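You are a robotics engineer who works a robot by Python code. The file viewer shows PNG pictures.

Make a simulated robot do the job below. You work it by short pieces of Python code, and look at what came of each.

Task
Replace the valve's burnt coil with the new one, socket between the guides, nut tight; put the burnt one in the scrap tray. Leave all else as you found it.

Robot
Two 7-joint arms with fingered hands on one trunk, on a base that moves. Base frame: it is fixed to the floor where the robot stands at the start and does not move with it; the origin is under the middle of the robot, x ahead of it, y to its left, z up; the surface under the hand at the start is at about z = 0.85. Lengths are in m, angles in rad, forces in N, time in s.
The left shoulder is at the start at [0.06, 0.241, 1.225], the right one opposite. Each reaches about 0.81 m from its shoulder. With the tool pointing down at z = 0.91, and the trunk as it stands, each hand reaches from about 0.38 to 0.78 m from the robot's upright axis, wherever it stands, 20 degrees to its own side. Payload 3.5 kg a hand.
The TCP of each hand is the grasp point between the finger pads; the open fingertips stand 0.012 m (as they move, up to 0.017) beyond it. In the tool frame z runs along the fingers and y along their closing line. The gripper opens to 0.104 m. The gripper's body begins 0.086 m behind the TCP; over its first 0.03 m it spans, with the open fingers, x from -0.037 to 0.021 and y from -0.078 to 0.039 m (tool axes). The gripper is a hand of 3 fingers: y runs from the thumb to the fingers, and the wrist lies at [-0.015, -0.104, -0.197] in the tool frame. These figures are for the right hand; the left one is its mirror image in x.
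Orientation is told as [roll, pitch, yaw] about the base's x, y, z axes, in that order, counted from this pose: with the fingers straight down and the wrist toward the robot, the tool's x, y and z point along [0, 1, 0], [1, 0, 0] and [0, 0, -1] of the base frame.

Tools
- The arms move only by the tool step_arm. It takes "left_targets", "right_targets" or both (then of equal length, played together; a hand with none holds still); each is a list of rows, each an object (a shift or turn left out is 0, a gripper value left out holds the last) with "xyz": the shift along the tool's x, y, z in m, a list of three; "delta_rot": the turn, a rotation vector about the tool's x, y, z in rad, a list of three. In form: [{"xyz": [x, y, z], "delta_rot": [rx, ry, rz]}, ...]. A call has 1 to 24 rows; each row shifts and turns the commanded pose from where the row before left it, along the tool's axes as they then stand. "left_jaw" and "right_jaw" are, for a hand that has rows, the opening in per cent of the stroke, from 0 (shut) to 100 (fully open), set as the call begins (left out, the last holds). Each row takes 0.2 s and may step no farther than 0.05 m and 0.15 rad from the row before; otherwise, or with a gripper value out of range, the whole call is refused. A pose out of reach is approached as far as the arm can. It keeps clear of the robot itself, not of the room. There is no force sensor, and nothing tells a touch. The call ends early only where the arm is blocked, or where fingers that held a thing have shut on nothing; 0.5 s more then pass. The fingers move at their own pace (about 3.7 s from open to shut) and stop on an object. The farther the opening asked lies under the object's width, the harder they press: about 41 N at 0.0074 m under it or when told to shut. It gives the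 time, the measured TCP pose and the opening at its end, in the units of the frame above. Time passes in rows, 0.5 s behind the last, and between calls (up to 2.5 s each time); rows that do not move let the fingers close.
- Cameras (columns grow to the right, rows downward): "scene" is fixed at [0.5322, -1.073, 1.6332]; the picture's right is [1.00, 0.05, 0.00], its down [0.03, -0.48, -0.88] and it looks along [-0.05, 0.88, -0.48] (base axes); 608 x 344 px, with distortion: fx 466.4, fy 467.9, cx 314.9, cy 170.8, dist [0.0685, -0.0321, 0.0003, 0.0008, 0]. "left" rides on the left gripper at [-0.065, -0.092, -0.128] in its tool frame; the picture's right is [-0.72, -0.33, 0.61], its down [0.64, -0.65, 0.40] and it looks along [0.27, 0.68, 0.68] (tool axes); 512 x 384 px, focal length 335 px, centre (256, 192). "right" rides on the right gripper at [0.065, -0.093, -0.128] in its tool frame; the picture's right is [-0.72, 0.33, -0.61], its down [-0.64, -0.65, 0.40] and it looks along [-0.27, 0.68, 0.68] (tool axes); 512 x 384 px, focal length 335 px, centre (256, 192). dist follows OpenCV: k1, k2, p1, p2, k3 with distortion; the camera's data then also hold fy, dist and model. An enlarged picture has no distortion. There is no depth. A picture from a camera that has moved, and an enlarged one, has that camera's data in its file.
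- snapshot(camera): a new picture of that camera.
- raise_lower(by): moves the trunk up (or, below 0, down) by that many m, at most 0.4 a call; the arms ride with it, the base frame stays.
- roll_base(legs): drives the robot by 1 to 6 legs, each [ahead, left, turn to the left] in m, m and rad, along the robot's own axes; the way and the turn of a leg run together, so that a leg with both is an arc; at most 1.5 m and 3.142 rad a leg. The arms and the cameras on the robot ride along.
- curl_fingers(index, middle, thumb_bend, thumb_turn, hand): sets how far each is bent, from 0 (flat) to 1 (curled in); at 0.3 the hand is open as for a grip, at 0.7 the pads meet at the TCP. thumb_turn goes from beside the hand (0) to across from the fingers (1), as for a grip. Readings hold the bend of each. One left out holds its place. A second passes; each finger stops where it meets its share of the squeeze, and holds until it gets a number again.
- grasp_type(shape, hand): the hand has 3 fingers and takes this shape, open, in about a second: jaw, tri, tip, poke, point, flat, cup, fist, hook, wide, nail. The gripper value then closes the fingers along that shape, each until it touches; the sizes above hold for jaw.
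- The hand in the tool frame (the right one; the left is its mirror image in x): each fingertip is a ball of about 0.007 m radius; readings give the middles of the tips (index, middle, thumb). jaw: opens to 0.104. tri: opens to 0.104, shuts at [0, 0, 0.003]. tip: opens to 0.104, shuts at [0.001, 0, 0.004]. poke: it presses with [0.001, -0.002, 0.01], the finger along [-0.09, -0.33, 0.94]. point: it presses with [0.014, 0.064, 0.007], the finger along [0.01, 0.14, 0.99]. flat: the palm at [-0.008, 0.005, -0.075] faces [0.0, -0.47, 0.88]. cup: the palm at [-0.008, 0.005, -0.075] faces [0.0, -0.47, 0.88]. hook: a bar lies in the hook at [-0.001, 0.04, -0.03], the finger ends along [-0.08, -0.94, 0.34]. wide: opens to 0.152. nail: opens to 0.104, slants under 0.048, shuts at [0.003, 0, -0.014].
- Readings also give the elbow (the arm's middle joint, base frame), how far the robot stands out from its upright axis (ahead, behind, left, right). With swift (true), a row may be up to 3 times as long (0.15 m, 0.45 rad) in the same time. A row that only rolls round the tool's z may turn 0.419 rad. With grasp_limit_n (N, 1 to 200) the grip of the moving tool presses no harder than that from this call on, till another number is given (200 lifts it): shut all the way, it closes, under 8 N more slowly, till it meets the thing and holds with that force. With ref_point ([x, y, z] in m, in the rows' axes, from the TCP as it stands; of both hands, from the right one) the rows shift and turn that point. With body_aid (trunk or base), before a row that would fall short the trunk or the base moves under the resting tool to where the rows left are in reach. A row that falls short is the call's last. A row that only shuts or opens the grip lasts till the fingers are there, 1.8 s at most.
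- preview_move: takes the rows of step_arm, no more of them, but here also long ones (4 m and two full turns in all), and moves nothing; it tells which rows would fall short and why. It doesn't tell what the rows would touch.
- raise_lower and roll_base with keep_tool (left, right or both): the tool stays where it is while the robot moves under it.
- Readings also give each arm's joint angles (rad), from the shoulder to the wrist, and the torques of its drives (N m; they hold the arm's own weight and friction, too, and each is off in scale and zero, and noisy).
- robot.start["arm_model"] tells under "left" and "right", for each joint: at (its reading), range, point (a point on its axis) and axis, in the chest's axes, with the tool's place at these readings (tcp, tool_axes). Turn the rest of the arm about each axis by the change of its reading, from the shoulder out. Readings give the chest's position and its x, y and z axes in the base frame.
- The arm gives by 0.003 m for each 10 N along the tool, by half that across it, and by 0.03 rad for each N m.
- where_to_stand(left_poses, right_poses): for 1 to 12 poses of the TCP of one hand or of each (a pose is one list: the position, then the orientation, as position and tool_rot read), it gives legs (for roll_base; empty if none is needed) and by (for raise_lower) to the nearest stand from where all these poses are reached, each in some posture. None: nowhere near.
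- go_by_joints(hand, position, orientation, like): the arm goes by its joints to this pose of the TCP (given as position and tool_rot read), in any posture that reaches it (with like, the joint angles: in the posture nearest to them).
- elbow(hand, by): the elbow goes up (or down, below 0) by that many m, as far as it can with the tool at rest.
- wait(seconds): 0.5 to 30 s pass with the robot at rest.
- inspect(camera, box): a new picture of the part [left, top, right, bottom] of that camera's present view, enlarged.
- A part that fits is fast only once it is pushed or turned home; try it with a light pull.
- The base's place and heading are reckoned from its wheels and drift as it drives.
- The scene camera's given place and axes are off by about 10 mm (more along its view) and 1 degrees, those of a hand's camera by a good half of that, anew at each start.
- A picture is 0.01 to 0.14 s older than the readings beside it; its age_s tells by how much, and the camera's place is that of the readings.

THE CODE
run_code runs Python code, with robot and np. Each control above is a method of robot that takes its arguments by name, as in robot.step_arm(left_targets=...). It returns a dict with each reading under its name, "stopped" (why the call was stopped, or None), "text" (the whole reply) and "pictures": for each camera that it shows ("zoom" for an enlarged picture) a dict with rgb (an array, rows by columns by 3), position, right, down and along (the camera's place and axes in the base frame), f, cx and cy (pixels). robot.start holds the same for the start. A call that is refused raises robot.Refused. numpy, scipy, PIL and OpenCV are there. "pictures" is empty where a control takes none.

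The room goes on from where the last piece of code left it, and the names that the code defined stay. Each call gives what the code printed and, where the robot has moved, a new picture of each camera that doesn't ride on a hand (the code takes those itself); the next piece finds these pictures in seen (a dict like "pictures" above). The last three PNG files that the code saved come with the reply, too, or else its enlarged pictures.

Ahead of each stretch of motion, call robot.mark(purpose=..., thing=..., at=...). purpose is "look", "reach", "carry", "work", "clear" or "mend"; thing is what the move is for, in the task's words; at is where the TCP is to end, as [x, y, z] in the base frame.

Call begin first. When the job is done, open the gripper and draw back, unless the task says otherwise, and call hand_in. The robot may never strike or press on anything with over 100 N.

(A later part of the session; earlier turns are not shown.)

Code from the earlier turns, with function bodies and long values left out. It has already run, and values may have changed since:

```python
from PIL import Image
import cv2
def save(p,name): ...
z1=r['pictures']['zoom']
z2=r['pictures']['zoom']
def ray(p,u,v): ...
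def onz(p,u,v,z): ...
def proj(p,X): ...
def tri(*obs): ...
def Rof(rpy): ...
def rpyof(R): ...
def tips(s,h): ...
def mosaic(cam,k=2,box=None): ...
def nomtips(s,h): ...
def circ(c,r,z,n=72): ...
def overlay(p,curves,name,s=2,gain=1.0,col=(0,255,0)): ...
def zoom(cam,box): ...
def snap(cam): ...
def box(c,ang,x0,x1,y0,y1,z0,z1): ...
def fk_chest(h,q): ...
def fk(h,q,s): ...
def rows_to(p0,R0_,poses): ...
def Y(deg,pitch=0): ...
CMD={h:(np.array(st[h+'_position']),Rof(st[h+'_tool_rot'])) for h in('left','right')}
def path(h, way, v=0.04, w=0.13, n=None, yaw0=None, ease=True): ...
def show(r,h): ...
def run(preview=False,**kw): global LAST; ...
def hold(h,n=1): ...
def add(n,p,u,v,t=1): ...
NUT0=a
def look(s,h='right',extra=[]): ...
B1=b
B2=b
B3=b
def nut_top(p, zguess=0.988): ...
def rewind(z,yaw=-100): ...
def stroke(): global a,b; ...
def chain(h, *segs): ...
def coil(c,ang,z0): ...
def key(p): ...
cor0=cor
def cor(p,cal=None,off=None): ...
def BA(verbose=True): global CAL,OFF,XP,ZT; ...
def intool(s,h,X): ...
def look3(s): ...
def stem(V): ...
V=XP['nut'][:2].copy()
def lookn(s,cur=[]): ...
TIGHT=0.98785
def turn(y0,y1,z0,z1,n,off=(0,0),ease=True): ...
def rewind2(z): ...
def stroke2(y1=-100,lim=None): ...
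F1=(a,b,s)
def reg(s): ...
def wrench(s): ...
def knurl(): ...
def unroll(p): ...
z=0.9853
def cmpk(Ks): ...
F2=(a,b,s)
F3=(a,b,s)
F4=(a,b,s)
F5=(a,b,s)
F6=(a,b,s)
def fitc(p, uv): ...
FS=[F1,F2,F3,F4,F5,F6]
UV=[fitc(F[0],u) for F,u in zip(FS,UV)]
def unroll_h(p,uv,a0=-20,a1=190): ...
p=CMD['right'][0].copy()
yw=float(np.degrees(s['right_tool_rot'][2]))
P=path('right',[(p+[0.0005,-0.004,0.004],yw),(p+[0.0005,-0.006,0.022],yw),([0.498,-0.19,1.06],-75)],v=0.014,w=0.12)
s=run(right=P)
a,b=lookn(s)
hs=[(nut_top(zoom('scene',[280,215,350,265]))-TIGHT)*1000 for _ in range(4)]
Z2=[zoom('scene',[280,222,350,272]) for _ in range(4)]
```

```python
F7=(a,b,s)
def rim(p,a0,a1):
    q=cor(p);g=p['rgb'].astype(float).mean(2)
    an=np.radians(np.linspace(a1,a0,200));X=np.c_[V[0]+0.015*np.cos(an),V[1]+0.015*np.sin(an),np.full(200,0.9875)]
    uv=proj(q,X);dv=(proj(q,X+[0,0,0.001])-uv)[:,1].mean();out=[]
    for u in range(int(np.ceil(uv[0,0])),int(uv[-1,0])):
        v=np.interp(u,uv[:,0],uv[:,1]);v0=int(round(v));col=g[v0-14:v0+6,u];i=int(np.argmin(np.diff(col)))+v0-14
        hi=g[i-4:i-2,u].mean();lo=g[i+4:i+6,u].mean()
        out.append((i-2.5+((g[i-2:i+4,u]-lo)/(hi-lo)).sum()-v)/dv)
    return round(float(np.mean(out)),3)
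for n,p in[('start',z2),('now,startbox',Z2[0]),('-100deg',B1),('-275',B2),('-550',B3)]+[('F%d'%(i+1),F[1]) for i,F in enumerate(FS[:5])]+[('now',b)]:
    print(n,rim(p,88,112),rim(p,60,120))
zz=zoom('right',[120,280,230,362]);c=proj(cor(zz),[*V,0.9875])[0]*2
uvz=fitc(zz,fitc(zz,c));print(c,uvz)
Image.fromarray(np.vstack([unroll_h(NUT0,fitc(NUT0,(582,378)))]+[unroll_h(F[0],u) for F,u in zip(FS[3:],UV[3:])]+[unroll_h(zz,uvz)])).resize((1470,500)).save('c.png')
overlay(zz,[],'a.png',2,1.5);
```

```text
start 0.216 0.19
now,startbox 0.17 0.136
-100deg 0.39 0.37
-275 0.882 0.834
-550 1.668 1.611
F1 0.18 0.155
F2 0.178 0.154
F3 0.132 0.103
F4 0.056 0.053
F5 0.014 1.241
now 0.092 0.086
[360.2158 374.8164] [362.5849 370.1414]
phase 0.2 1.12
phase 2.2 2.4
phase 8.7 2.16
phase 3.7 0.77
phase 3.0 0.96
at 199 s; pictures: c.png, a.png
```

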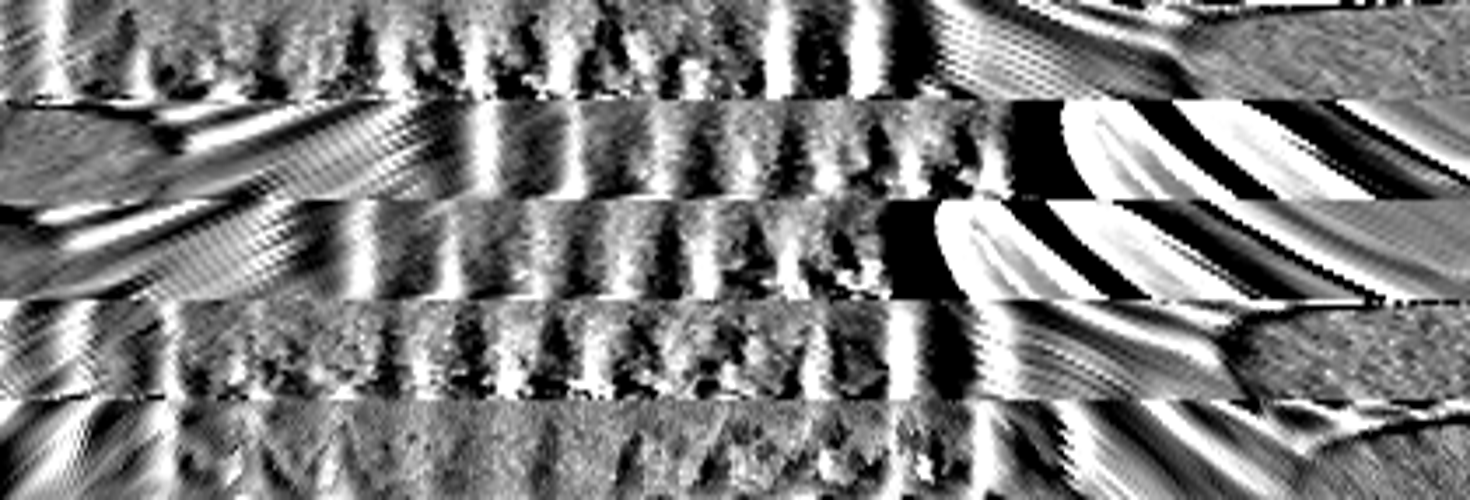

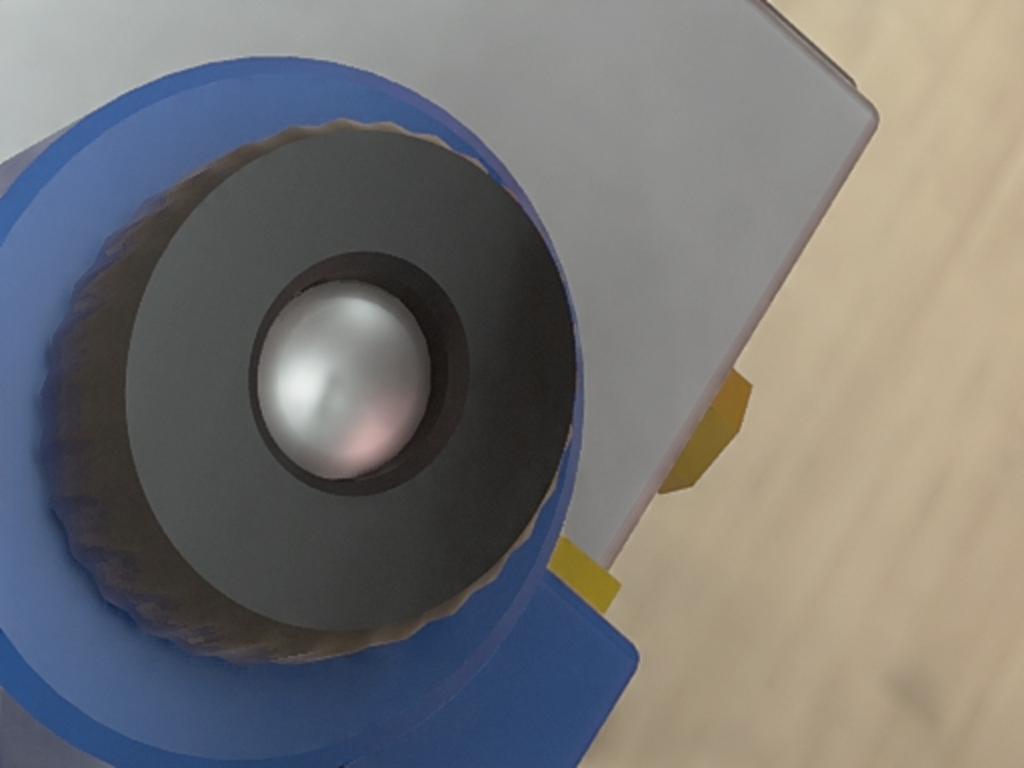

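```python
CMD['right']=(np.array(s['right_position']),Rof(s['right_tool_rot']))
AX=np.array([0.4909,-0.1641]);z=0.9852
robot.mark(purpose='mend',thing='nut',at=[0.4908,-0.1641,0.9852])
P=chain('right',([([*AX,1.018],10)],dict(w=0.14)),([([*AX,z],10)],dict(n=6)))
run(True,right=P)
s=run(right=P,right_jaw=58)
a,b=lookn(s);print(rim(b,88,112),rim(b,60,120))
c=fitc(a,proj(cor(a),[*V,0.9875])[0]*2);print(c,intool(s,'right',onz(cor(a),*(c/2),0.9875)))
```

```text
every row is in reach
right fingertips at the last pose, as now bent (base frame): [[0.496, -0.157, 0.981], [0.492, -0.174, 0.983], [0.487, -0.163, 0.984]]
right t 203.4 stop None pos [0.4903, -0.1616, 0.9843] cmd [ 0.4909 -0.1641  0.9852] rot [0.1 0.1 9.9] cmd [ 0.  0. 10.] open 0.0592
  tips [[0.0061, 0.037, 0.0036], [-0.0118, 0.0368, 0.0044], [-0.0005, -0.0385, 0.003]] bend [0.47, 0.47, 0.47, 1.0]
  q [2.035, 0.763, -2.149, 2.112, 0.925, -0.962, 1.445] tau [11.13, -1.17, 5.46, -0.82, -0.48, 0.04, 0.03] chest [0.0392, 0.0004, 1.2265] base [0.001, 0.0033, -0.002]
0.072 0.051
[595.4316 370.2516] [-0.003   0.0012 -0.0032]
at 203 s; pictures: scene, a.png, b.png
```

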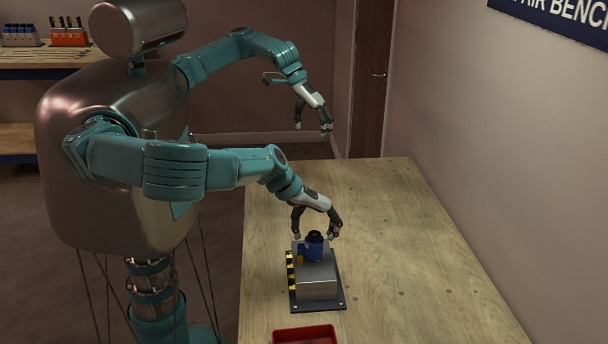

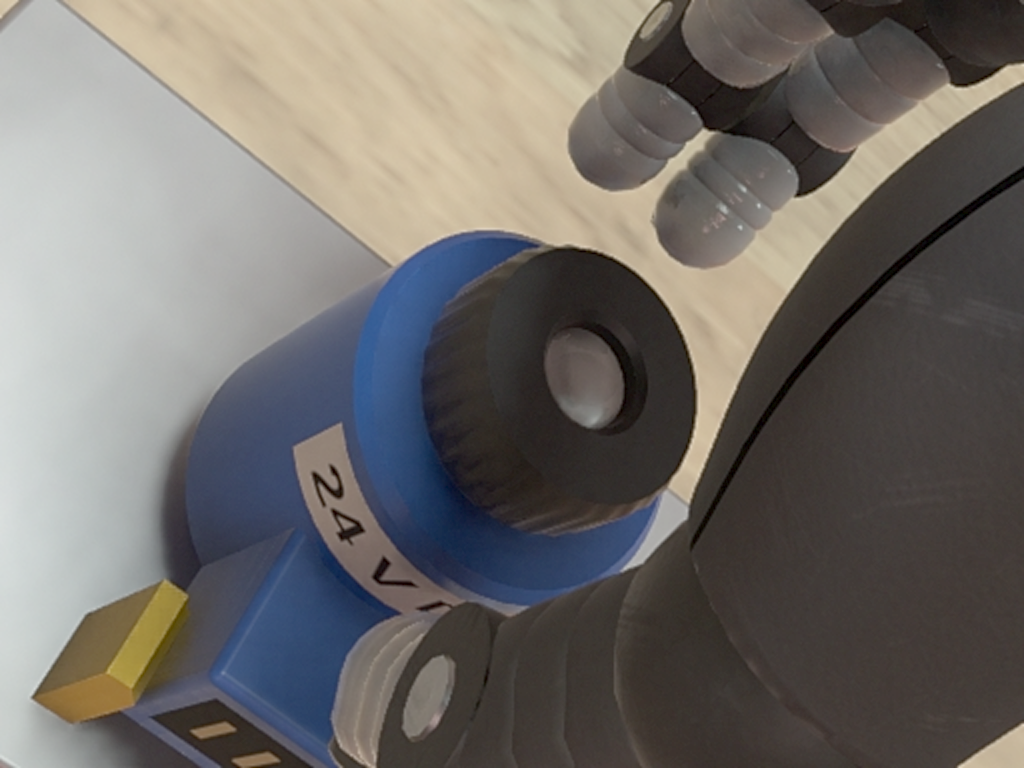

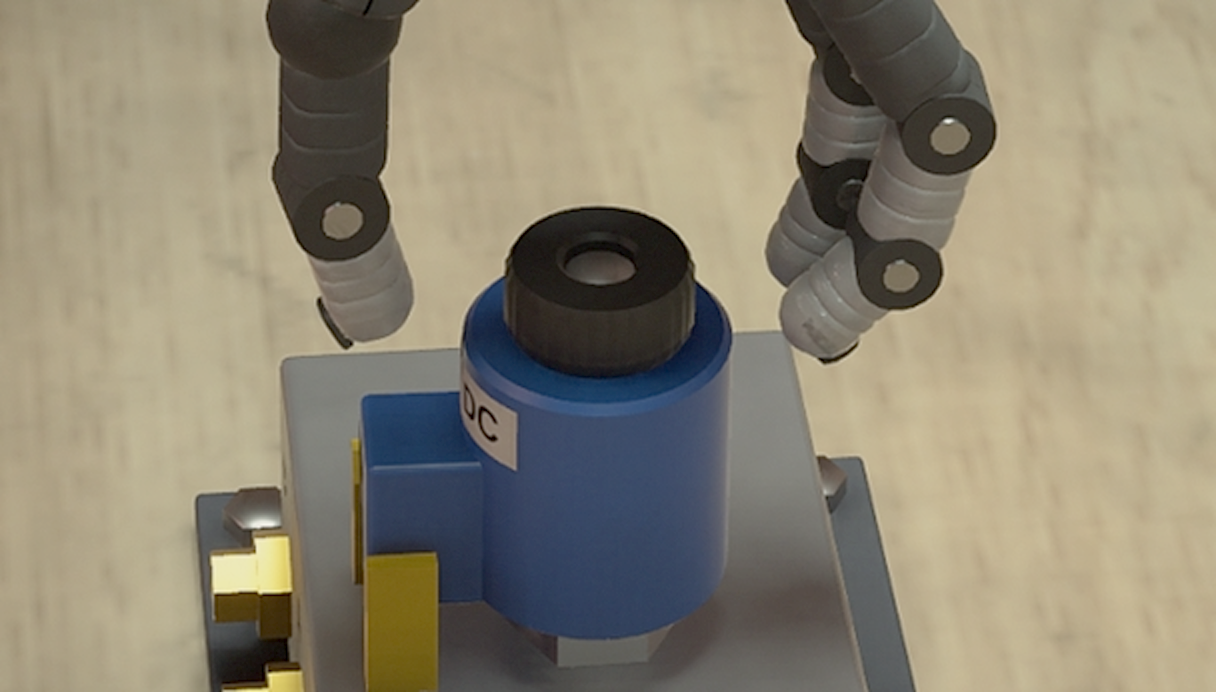

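```python
F8=(a,b,s);unroll_h(a,c,-20,240)
AX=np.array([0.4919,-0.1659]);z=0.9856
robot.mark(purpose='work',thing='nut',at=[0.4908,-0.1641,0.985])
s=run(right=[(np.array([*AX,z]),Y(10))]*3+turn(10,-17,z,z,5,ease=False),right_jaw=0)
def report(s):
    global a,b
    print(wrench(s).round(2));a,b=lookn(s);print('rim',rim(b,88,112),rim(b,60,120))
    c=fitc(a,fitc(a,proj(cor(a),[*V,0.9875])[0]*2));print(c);unroll_h(a,c,-20,240)
report(s);F9=(a,b,s)
```

```text
phase 5.2 1.65
right t 205.5 stop None pos [0.4912, -0.1645, 0.9874] cmd [ 0.4919 -0.1659  0.9856] rot [  0.1  -0.2 -17. ] cmd [  0.   0. -17.] open 0.0198
  tips [[0.0048, 0.0187, 0.0049], [-0.0123, 0.0161, 0.0038], [-0.0034, -0.021, 0.0032]] bend [0.62, 0.63, 0.62, 1.0]
  q [2.004, 0.613, -2.101, 2.084, 0.972, -1.302, 1.918] tau [11.06, 0.1, 4.06, -1.33, -0.48, -0.59, -0.06] chest [0.0398, -0.0006, 1.2276] base [0.001, 0.0034, -0.002]
[ 0.41 -2.61 -1.1   0.05 -0.01  0.05]
rim 0.006 -0.004
[579.5521 376.446 ]
phase 5.3 1.83
at 206 s; pictures: scene, a.png, b.png
```

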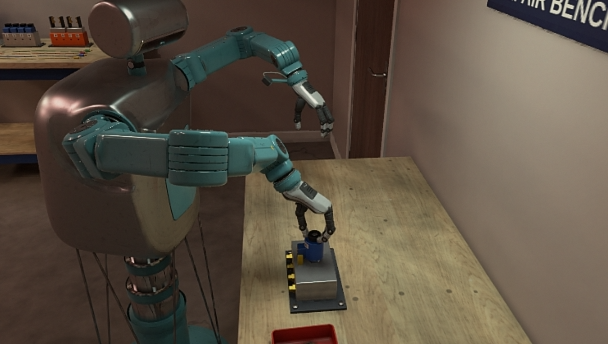

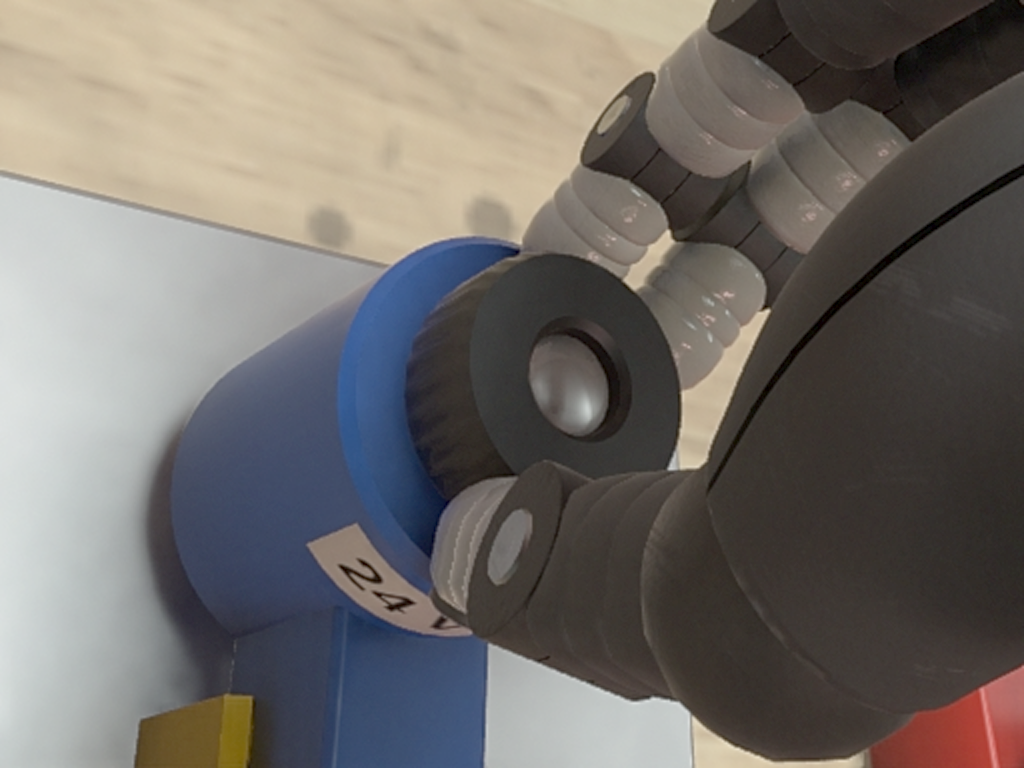

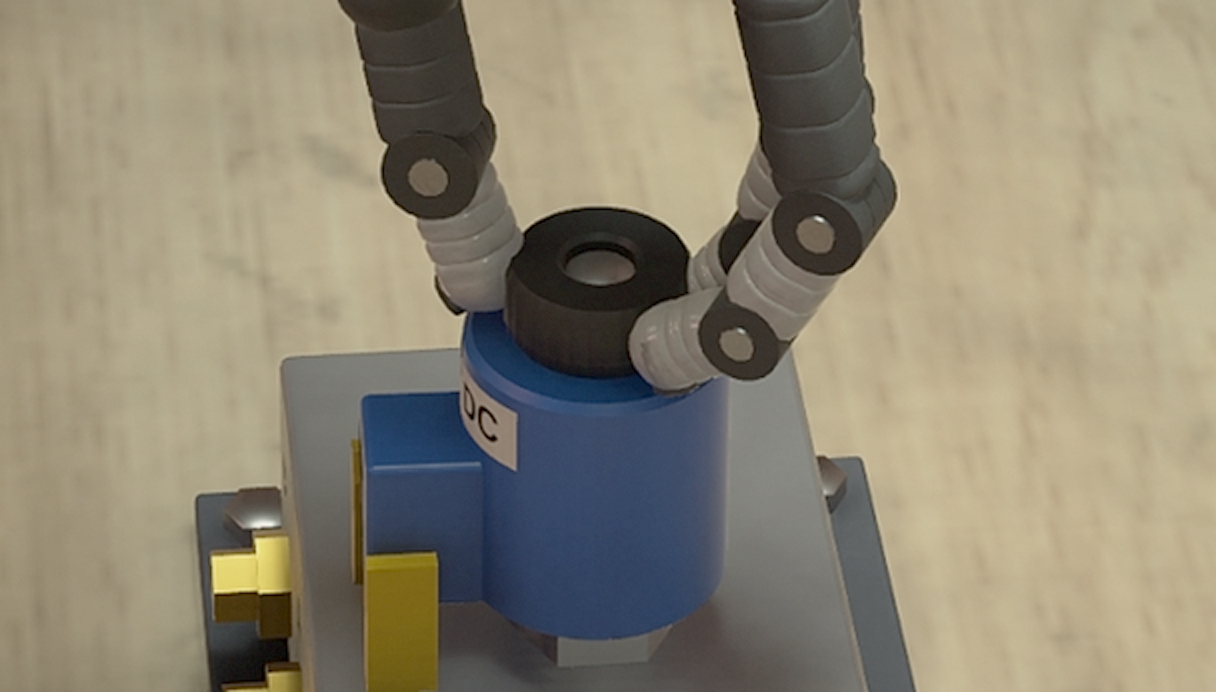

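```python
s=run(right=turn(-17,-33,z,z,4,ease=False))
report(s);F10=(a,b,s)
```

```text
right t 206.8 stop None pos [0.4924, -0.1641, 0.9852] cmd [ 0.4919 -0.1659  0.9856] rot [  0.3   0.1 -32.8] cmd [  0.   0. -33.] open 0.0176
  tips [[0.0082, 0.0171, 0.0042], [-0.0117, 0.0169, 0.0026], [-0.0076, -0.0188, 0.0016]] bend [0.63, 0.63, 0.62, 1.0]
  q [1.965, 0.525, -2.051, 2.014, 1.072, -1.475, 2.136] tau [11.53, 0.22, 4.33, -1.21, -0.01, -1.06, 0.13] chest [0.04, 0.0009, 1.2274] base [0.001, 0.0033, -0.002]
[-2.1  -2.74  1.01 -0.01  0.01 -0.3 ]
rim -0.001 -0.009
[588.5844 380.7107]
phase 4.8 2.28
at 207 s; pictures: scene, a.png, b.png
```

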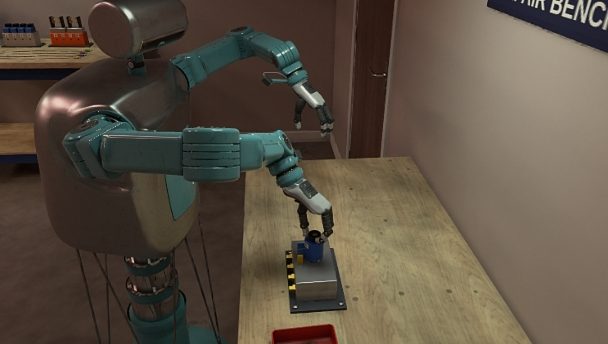

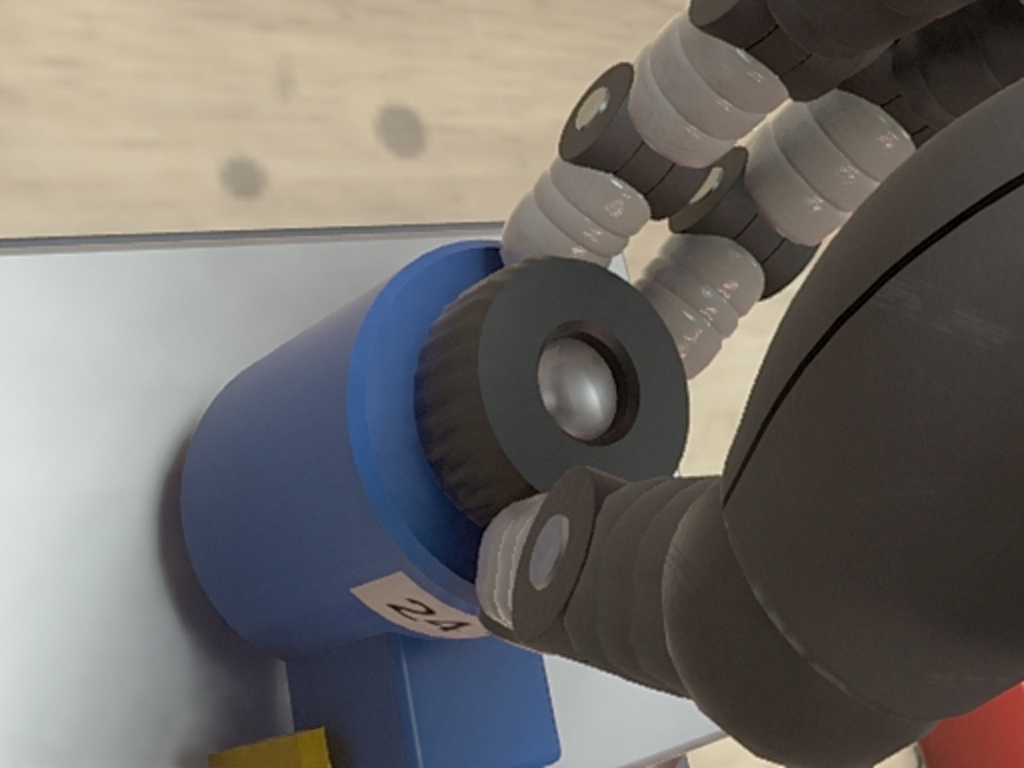

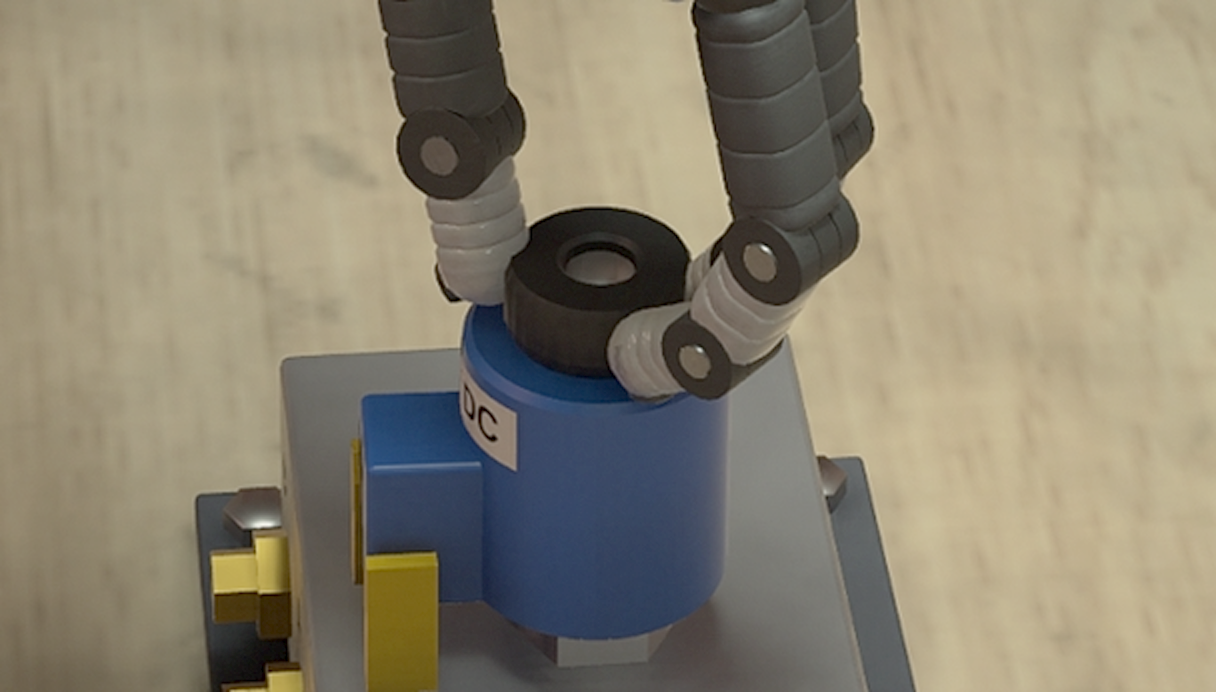

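```python
def edge(p,u0,u1,v0,v1,ch=None):
    g=p['rgb'].astype(float);g=g.mean(2) if ch is None else g@np.array(ch);o=[]
    for u in range(u0,u1):
        i=int(np.argmax(np.abs(np.diff(g[v0:v1,u]))))+v0
        hi=g[i-4:i-2,u].mean();lo=g[i+4:i+6,u].mean();o.append(i-2.5+((g[i-2:i+4,u]-lo)/(hi-lo)).sum())
    return round(float(np.mean(o)),3)
ref=F8[1]['rgb'].mean(2).astype(np.float32)
for n,p in[('-100',B1)]+[('F%d'%(i+1),F[1]) for i,F in enumerate(FS[:5])]+[('F7',F7[1]),('F8',F8[1]),('F9',F9[1]),('F10',F10[1])]:
    g=p['rgb'].mean(2).astype(np.float32);W=np.eye(2,3,dtype=np.float32)
    _,W=cv2.findTransformECC(ref[165:340,90:172],g[165:340,90:172],W,cv2.MOTION_TRANSLATION)
    print(n,'rim',rim(p,88,112),'shift',W[:,2],'block edge',edge(p,150,215,168,186),'stem far',edge(p,294,306,121,130),'bore near',edge(p,294,306,137,148),'levels',g[97:100,295:305].mean().round(1),g[108:111,295:305].mean().round(1))
ims=[np.clip(F[1]['rgb'][90:200,240:360].astype(float)*2.2,0,255).astype(np.uint8) for F in(F7,F8,F9,F10)]
Image.fromarray(np.vstack([np.hstack(ims[:2]),np.hstack(ims[2:])])).resize((1200,1100),Image.BICUBIC).save('a.png')
```

```text
-100 rim 0.39 shift [-0.0457  0.0134] block edge 175.62 stem far 126.119 bore near 142.282 levels 125.7 12.2
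F1 rim 0.18 shift [-0.0314 -0.0132] block edge 175.598 stem far 125.664 bore near 141.743 levels 126.6 12.5
F2 rim 0.178 shift [-0.0014  0.0041] block edge 175.609 stem far 125.86 bore near 142.048 levels 126.0 13.0
F3 rim 0.132 shift [-0.1297  0.0501] block edge 175.619 stem far 125.498 bore near 142.753 levels 126.9 14.1
F4 rim 0.056 shift [-0.412  -0.0543] block edge 175.731 stem far 125.434 bore near 141.837 levels 127.2 14.1
F5 rim 0.014 shift [-0.0119 -0.1619] block edge 175.835 stem far 125.402 bore near 142.624 levels 120.6 12.0
F7 rim 0.092 shift [0.0755 0.1169] block edge 175.859 stem far 125.537 bore near 143.62 levels 119.0 19.5
F8 rim 0.072 shift [-0.  0.] block edge 173.57 stem far 125.982 bore near 142.572 levels 127.3 12.5
F9 rim 0.006 shift [-0.1829  0.0205] block edge 175.665 stem far 125.5 bore near 142.823 levels 127.4 13.3
F10 rim -0.001 shift [-0.3376 -0.0223] block edge 175.715 stem far 125.413 bore near 142.551 levels 127.4 11.7
at 207 s; pictures: a.png
```

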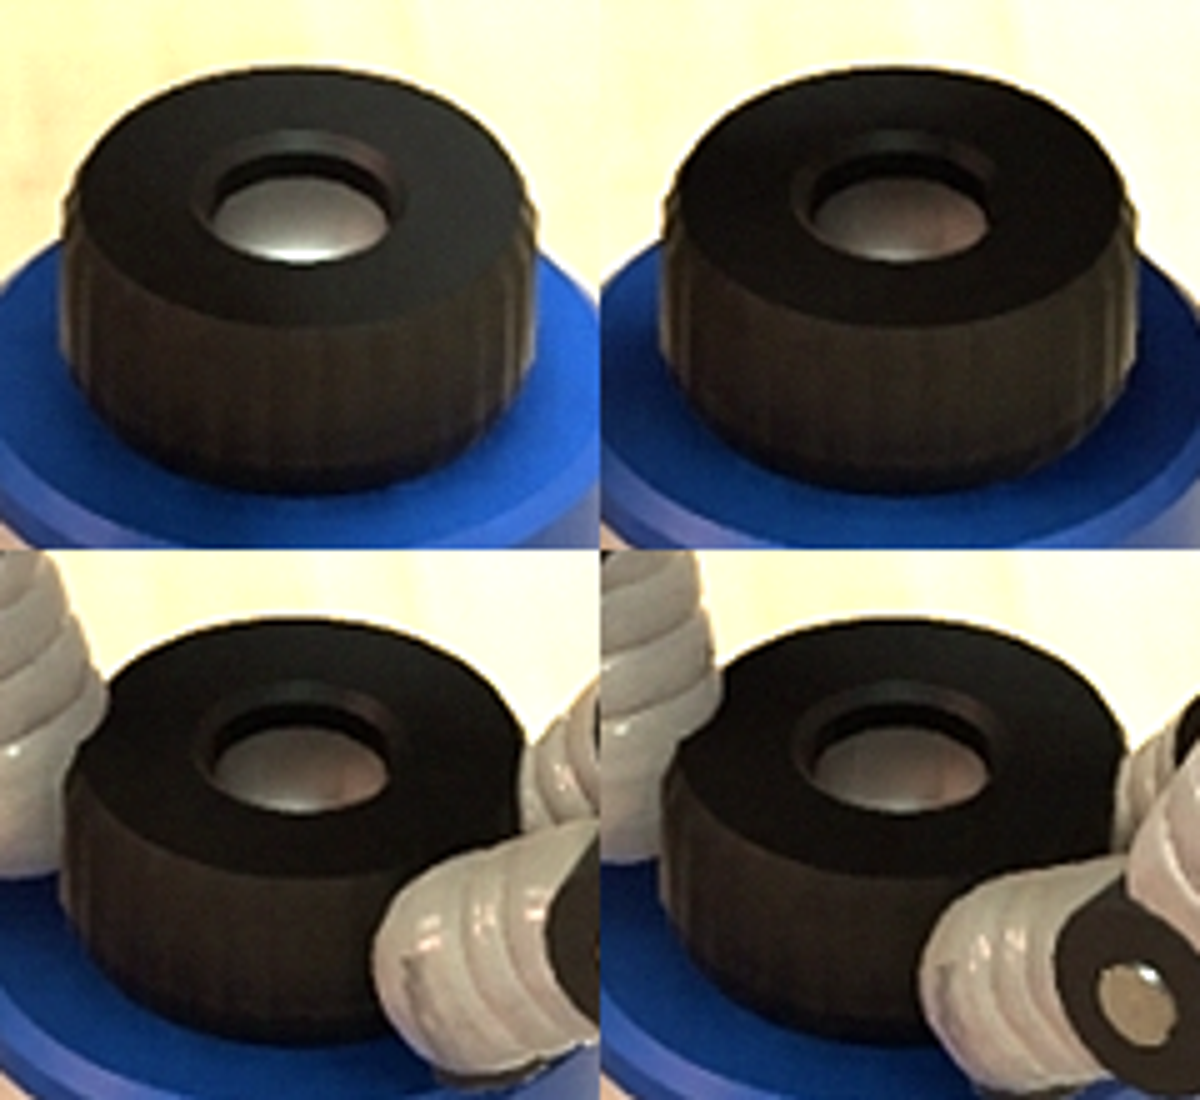

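```python
robot.mark(purpose='clear',thing='nut',at=[0.455,-0.30,1.12])
P=hold('right')+path('right',[([*AX,1.02],-33),([0.48,-0.21,1.08],-36),([0.455,-0.30,1.12],-40)],v=0.026)
run(True,right=P)
s=run(right=P,right_jaw=100)
b=zoom('scene',[280,215,350,265]);overlay(b,[],'b.png',2,1.5);print('rim',rim(b,88,112),rim(b,60,120),'before retightening',rim(F7[1],88,112),rim(F7[1],60,120))
q=zoom('scene',[280,222,350,272]);print('against start',rim(q,88,112)-rim(z2,88,112),rim(q,60,120)-rim(z2,60,120))
a=snap('right');overlay(a,[],'a.png',2,1.2)
c=zoom('scene',[255,210,385,344]);Image.fromarray(np.vstack([z1['rgb'],c['rgb']])).save('c.png')
```

```text
every row is in reach
right fingertips at the last pose, as now bent (base frame): [[0.473, -0.304, 1.116], [0.461, -0.319, 1.117], [0.435, -0.293, 1.118]]
right t 210.8 stop None pos [0.4548, -0.2986, 1.1194] cmd [ 0.455 -0.3    1.12 ] rot [ -0.2   0.3 -40.3] cmd [  0.   0. -40.] open 0.0969
  tips [[0.0061, 0.0587, 0.0033], [-0.0112, 0.0588, 0.0037], [-0.0005, -0.0591, 0.0026]] bend [0.31, 0.3, 0.34, 0.97]
  q [2.33, 0.993, -1.988, 2.176, 1.306, -1.648, 1.796] tau [9.32, -4.42, 5.15, -1.82, -0.58, -0.19, -0.01] chest [0.0386, -0.0015, 1.2269] base [0.001, 0.0033, -0.002]
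rim 2.342 2.869 before retightening 0.092 0.086
against start 1.318 2.435
at 212 s; pictures: scene, b.png, a.png, c.png
```

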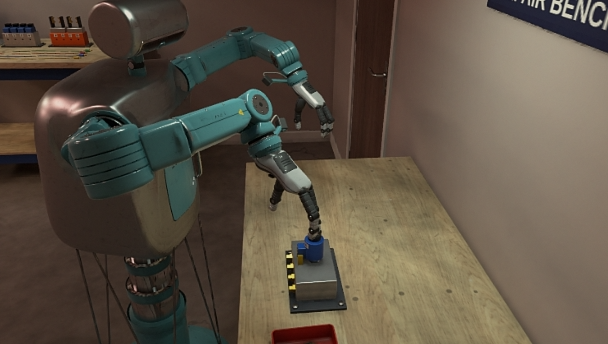

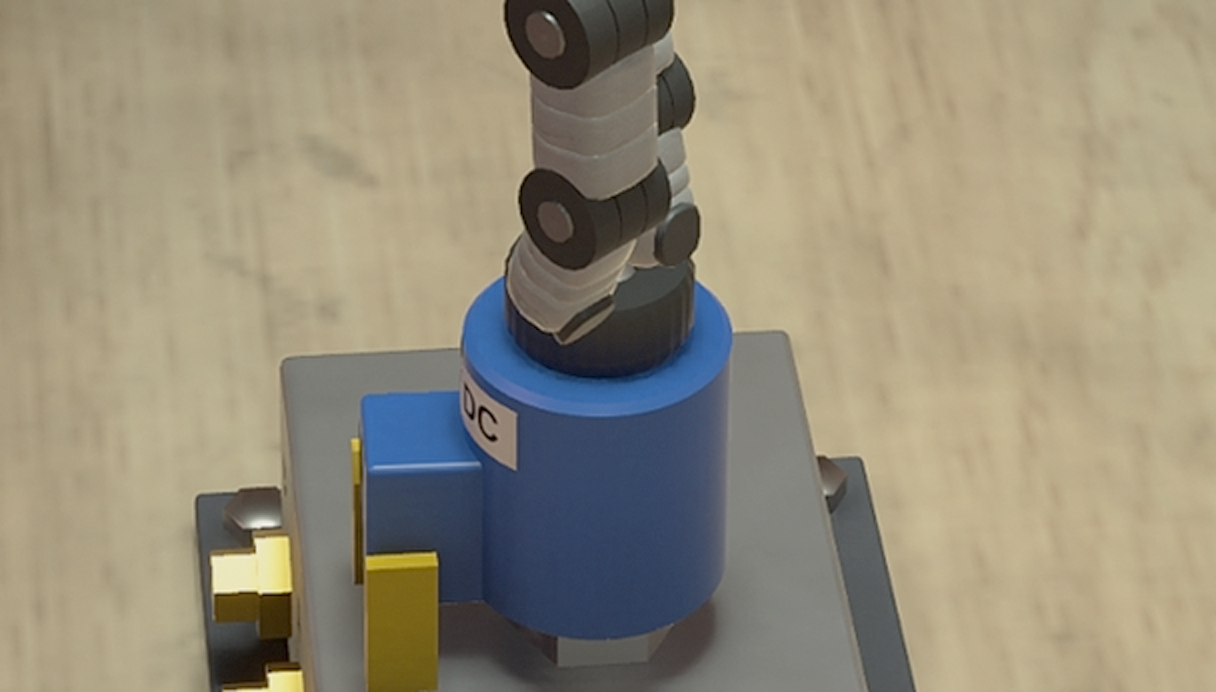

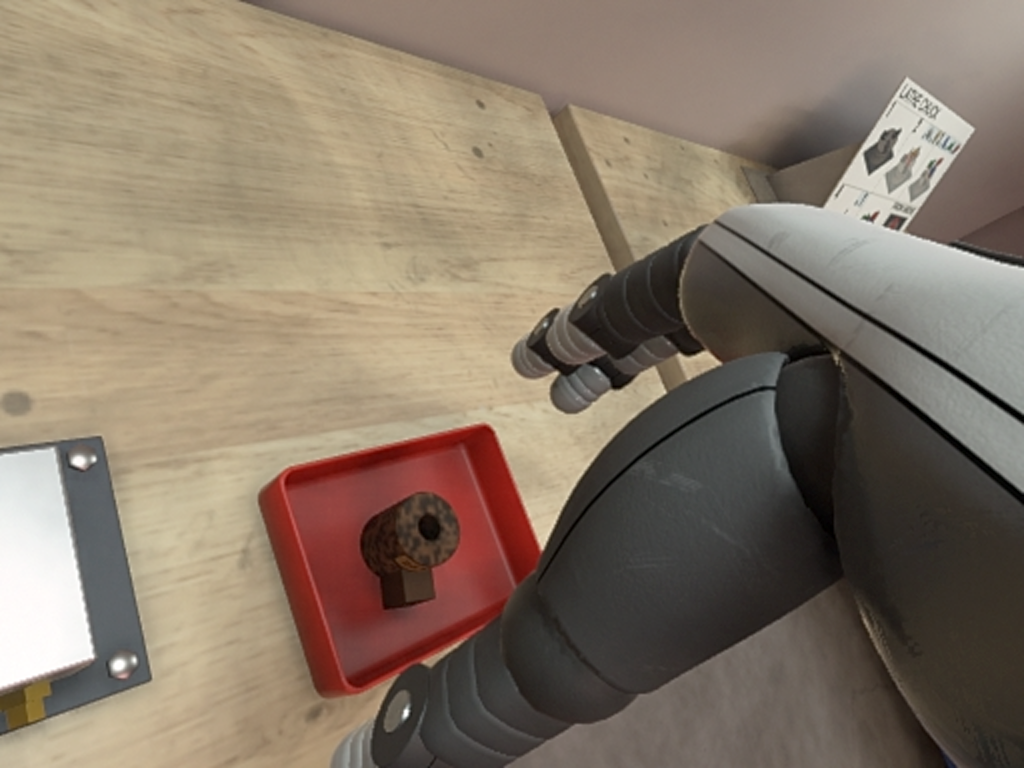

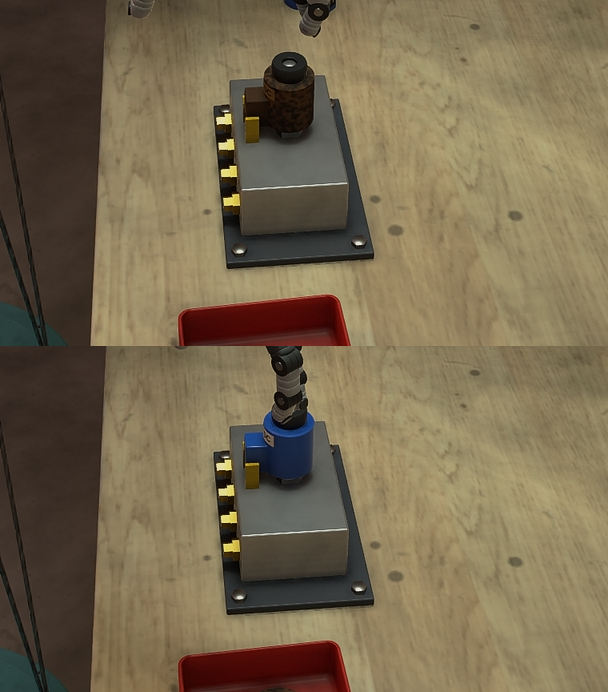

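```python
robot.mark(purpose='clear',thing='nut',at=[0.455,-0.31,1.17])
s=run(right=path('right',[([0.455,-0.31,1.17],-34)],v=0.026))
b=zoom('scene',[280,215,350,265]);overlay(b,[],'b.png',2,1.5);print('rim',rim(b,88,112),rim(b,60,120),'before retightening',rim(F7[1],88,112),rim(F7[1],60,120))
q=zoom('scene',[280,222,350,272]);print('against start',rim(q,88,112)-rim(z2,88,112),rim(q,60,120)-rim(z2,60,120))
```

```text
right t 213.1 stop None pos [0.4538, -0.3097, 1.1696] cmd [ 0.455 -0.31   1.17 ] rot [ -0.1   0.1 -34. ] cmd [  0.   0. -34.] open 0.0969
  tips [[0.0061, 0.0587, 0.0033], [-0.0112, 0.0588, 0.0037], [-0.0005, -0.0591, 0.0026]] bend [0.31, 0.3, 0.34, 0.97]
  q [2.433, 1.044, -1.944, 2.126, 1.384, -1.649, 1.574] tau [8.57, -5.01, 5.61, -2.44, -0.53, -0.02, -0.02] chest [0.0394, -0.0006, 1.2285] base [0.001, 0.0033, -0.002]
rim 0.11 0.096 before retightening 0.092 0.086
against start -0.034 -0.04600000000000001
at 214 s; pictures: scene, b.png
```

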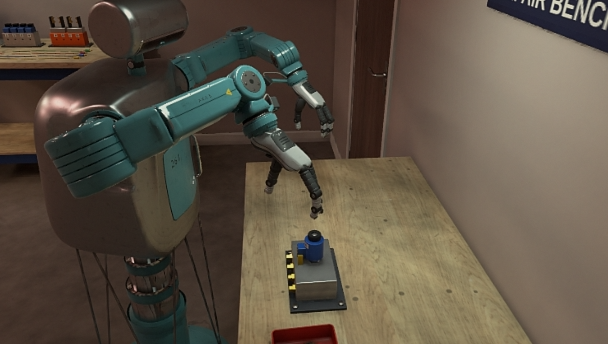

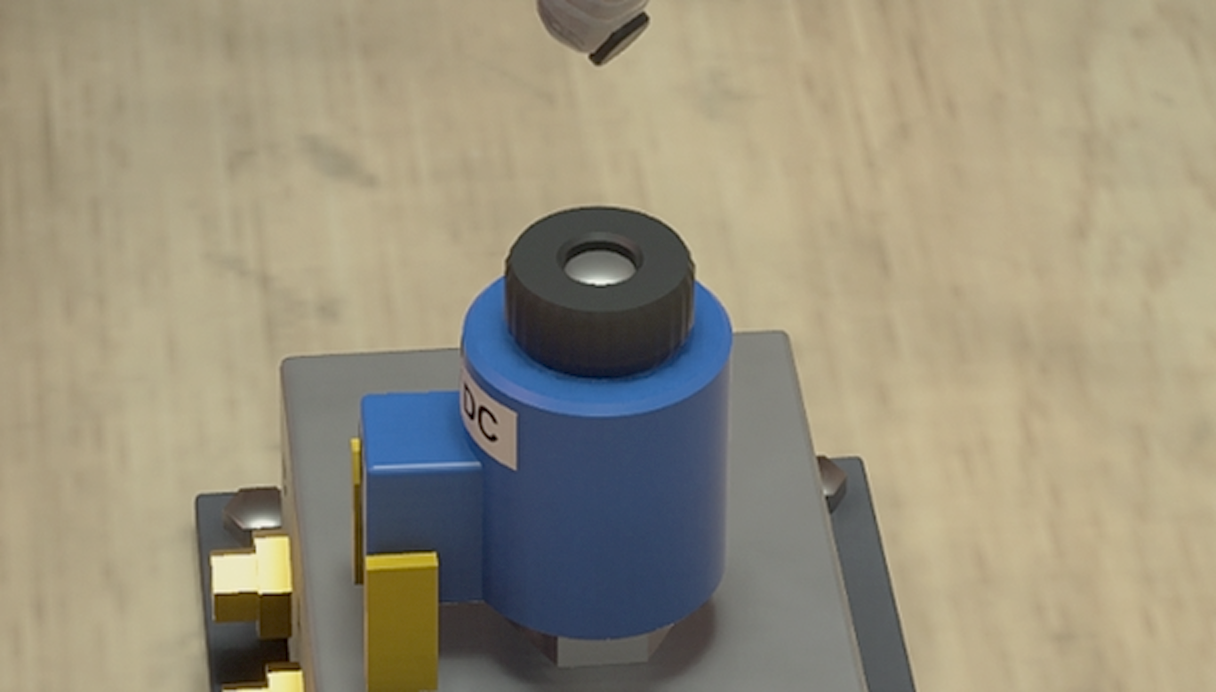

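Request:
hand_in()

```text
Handed in.
```

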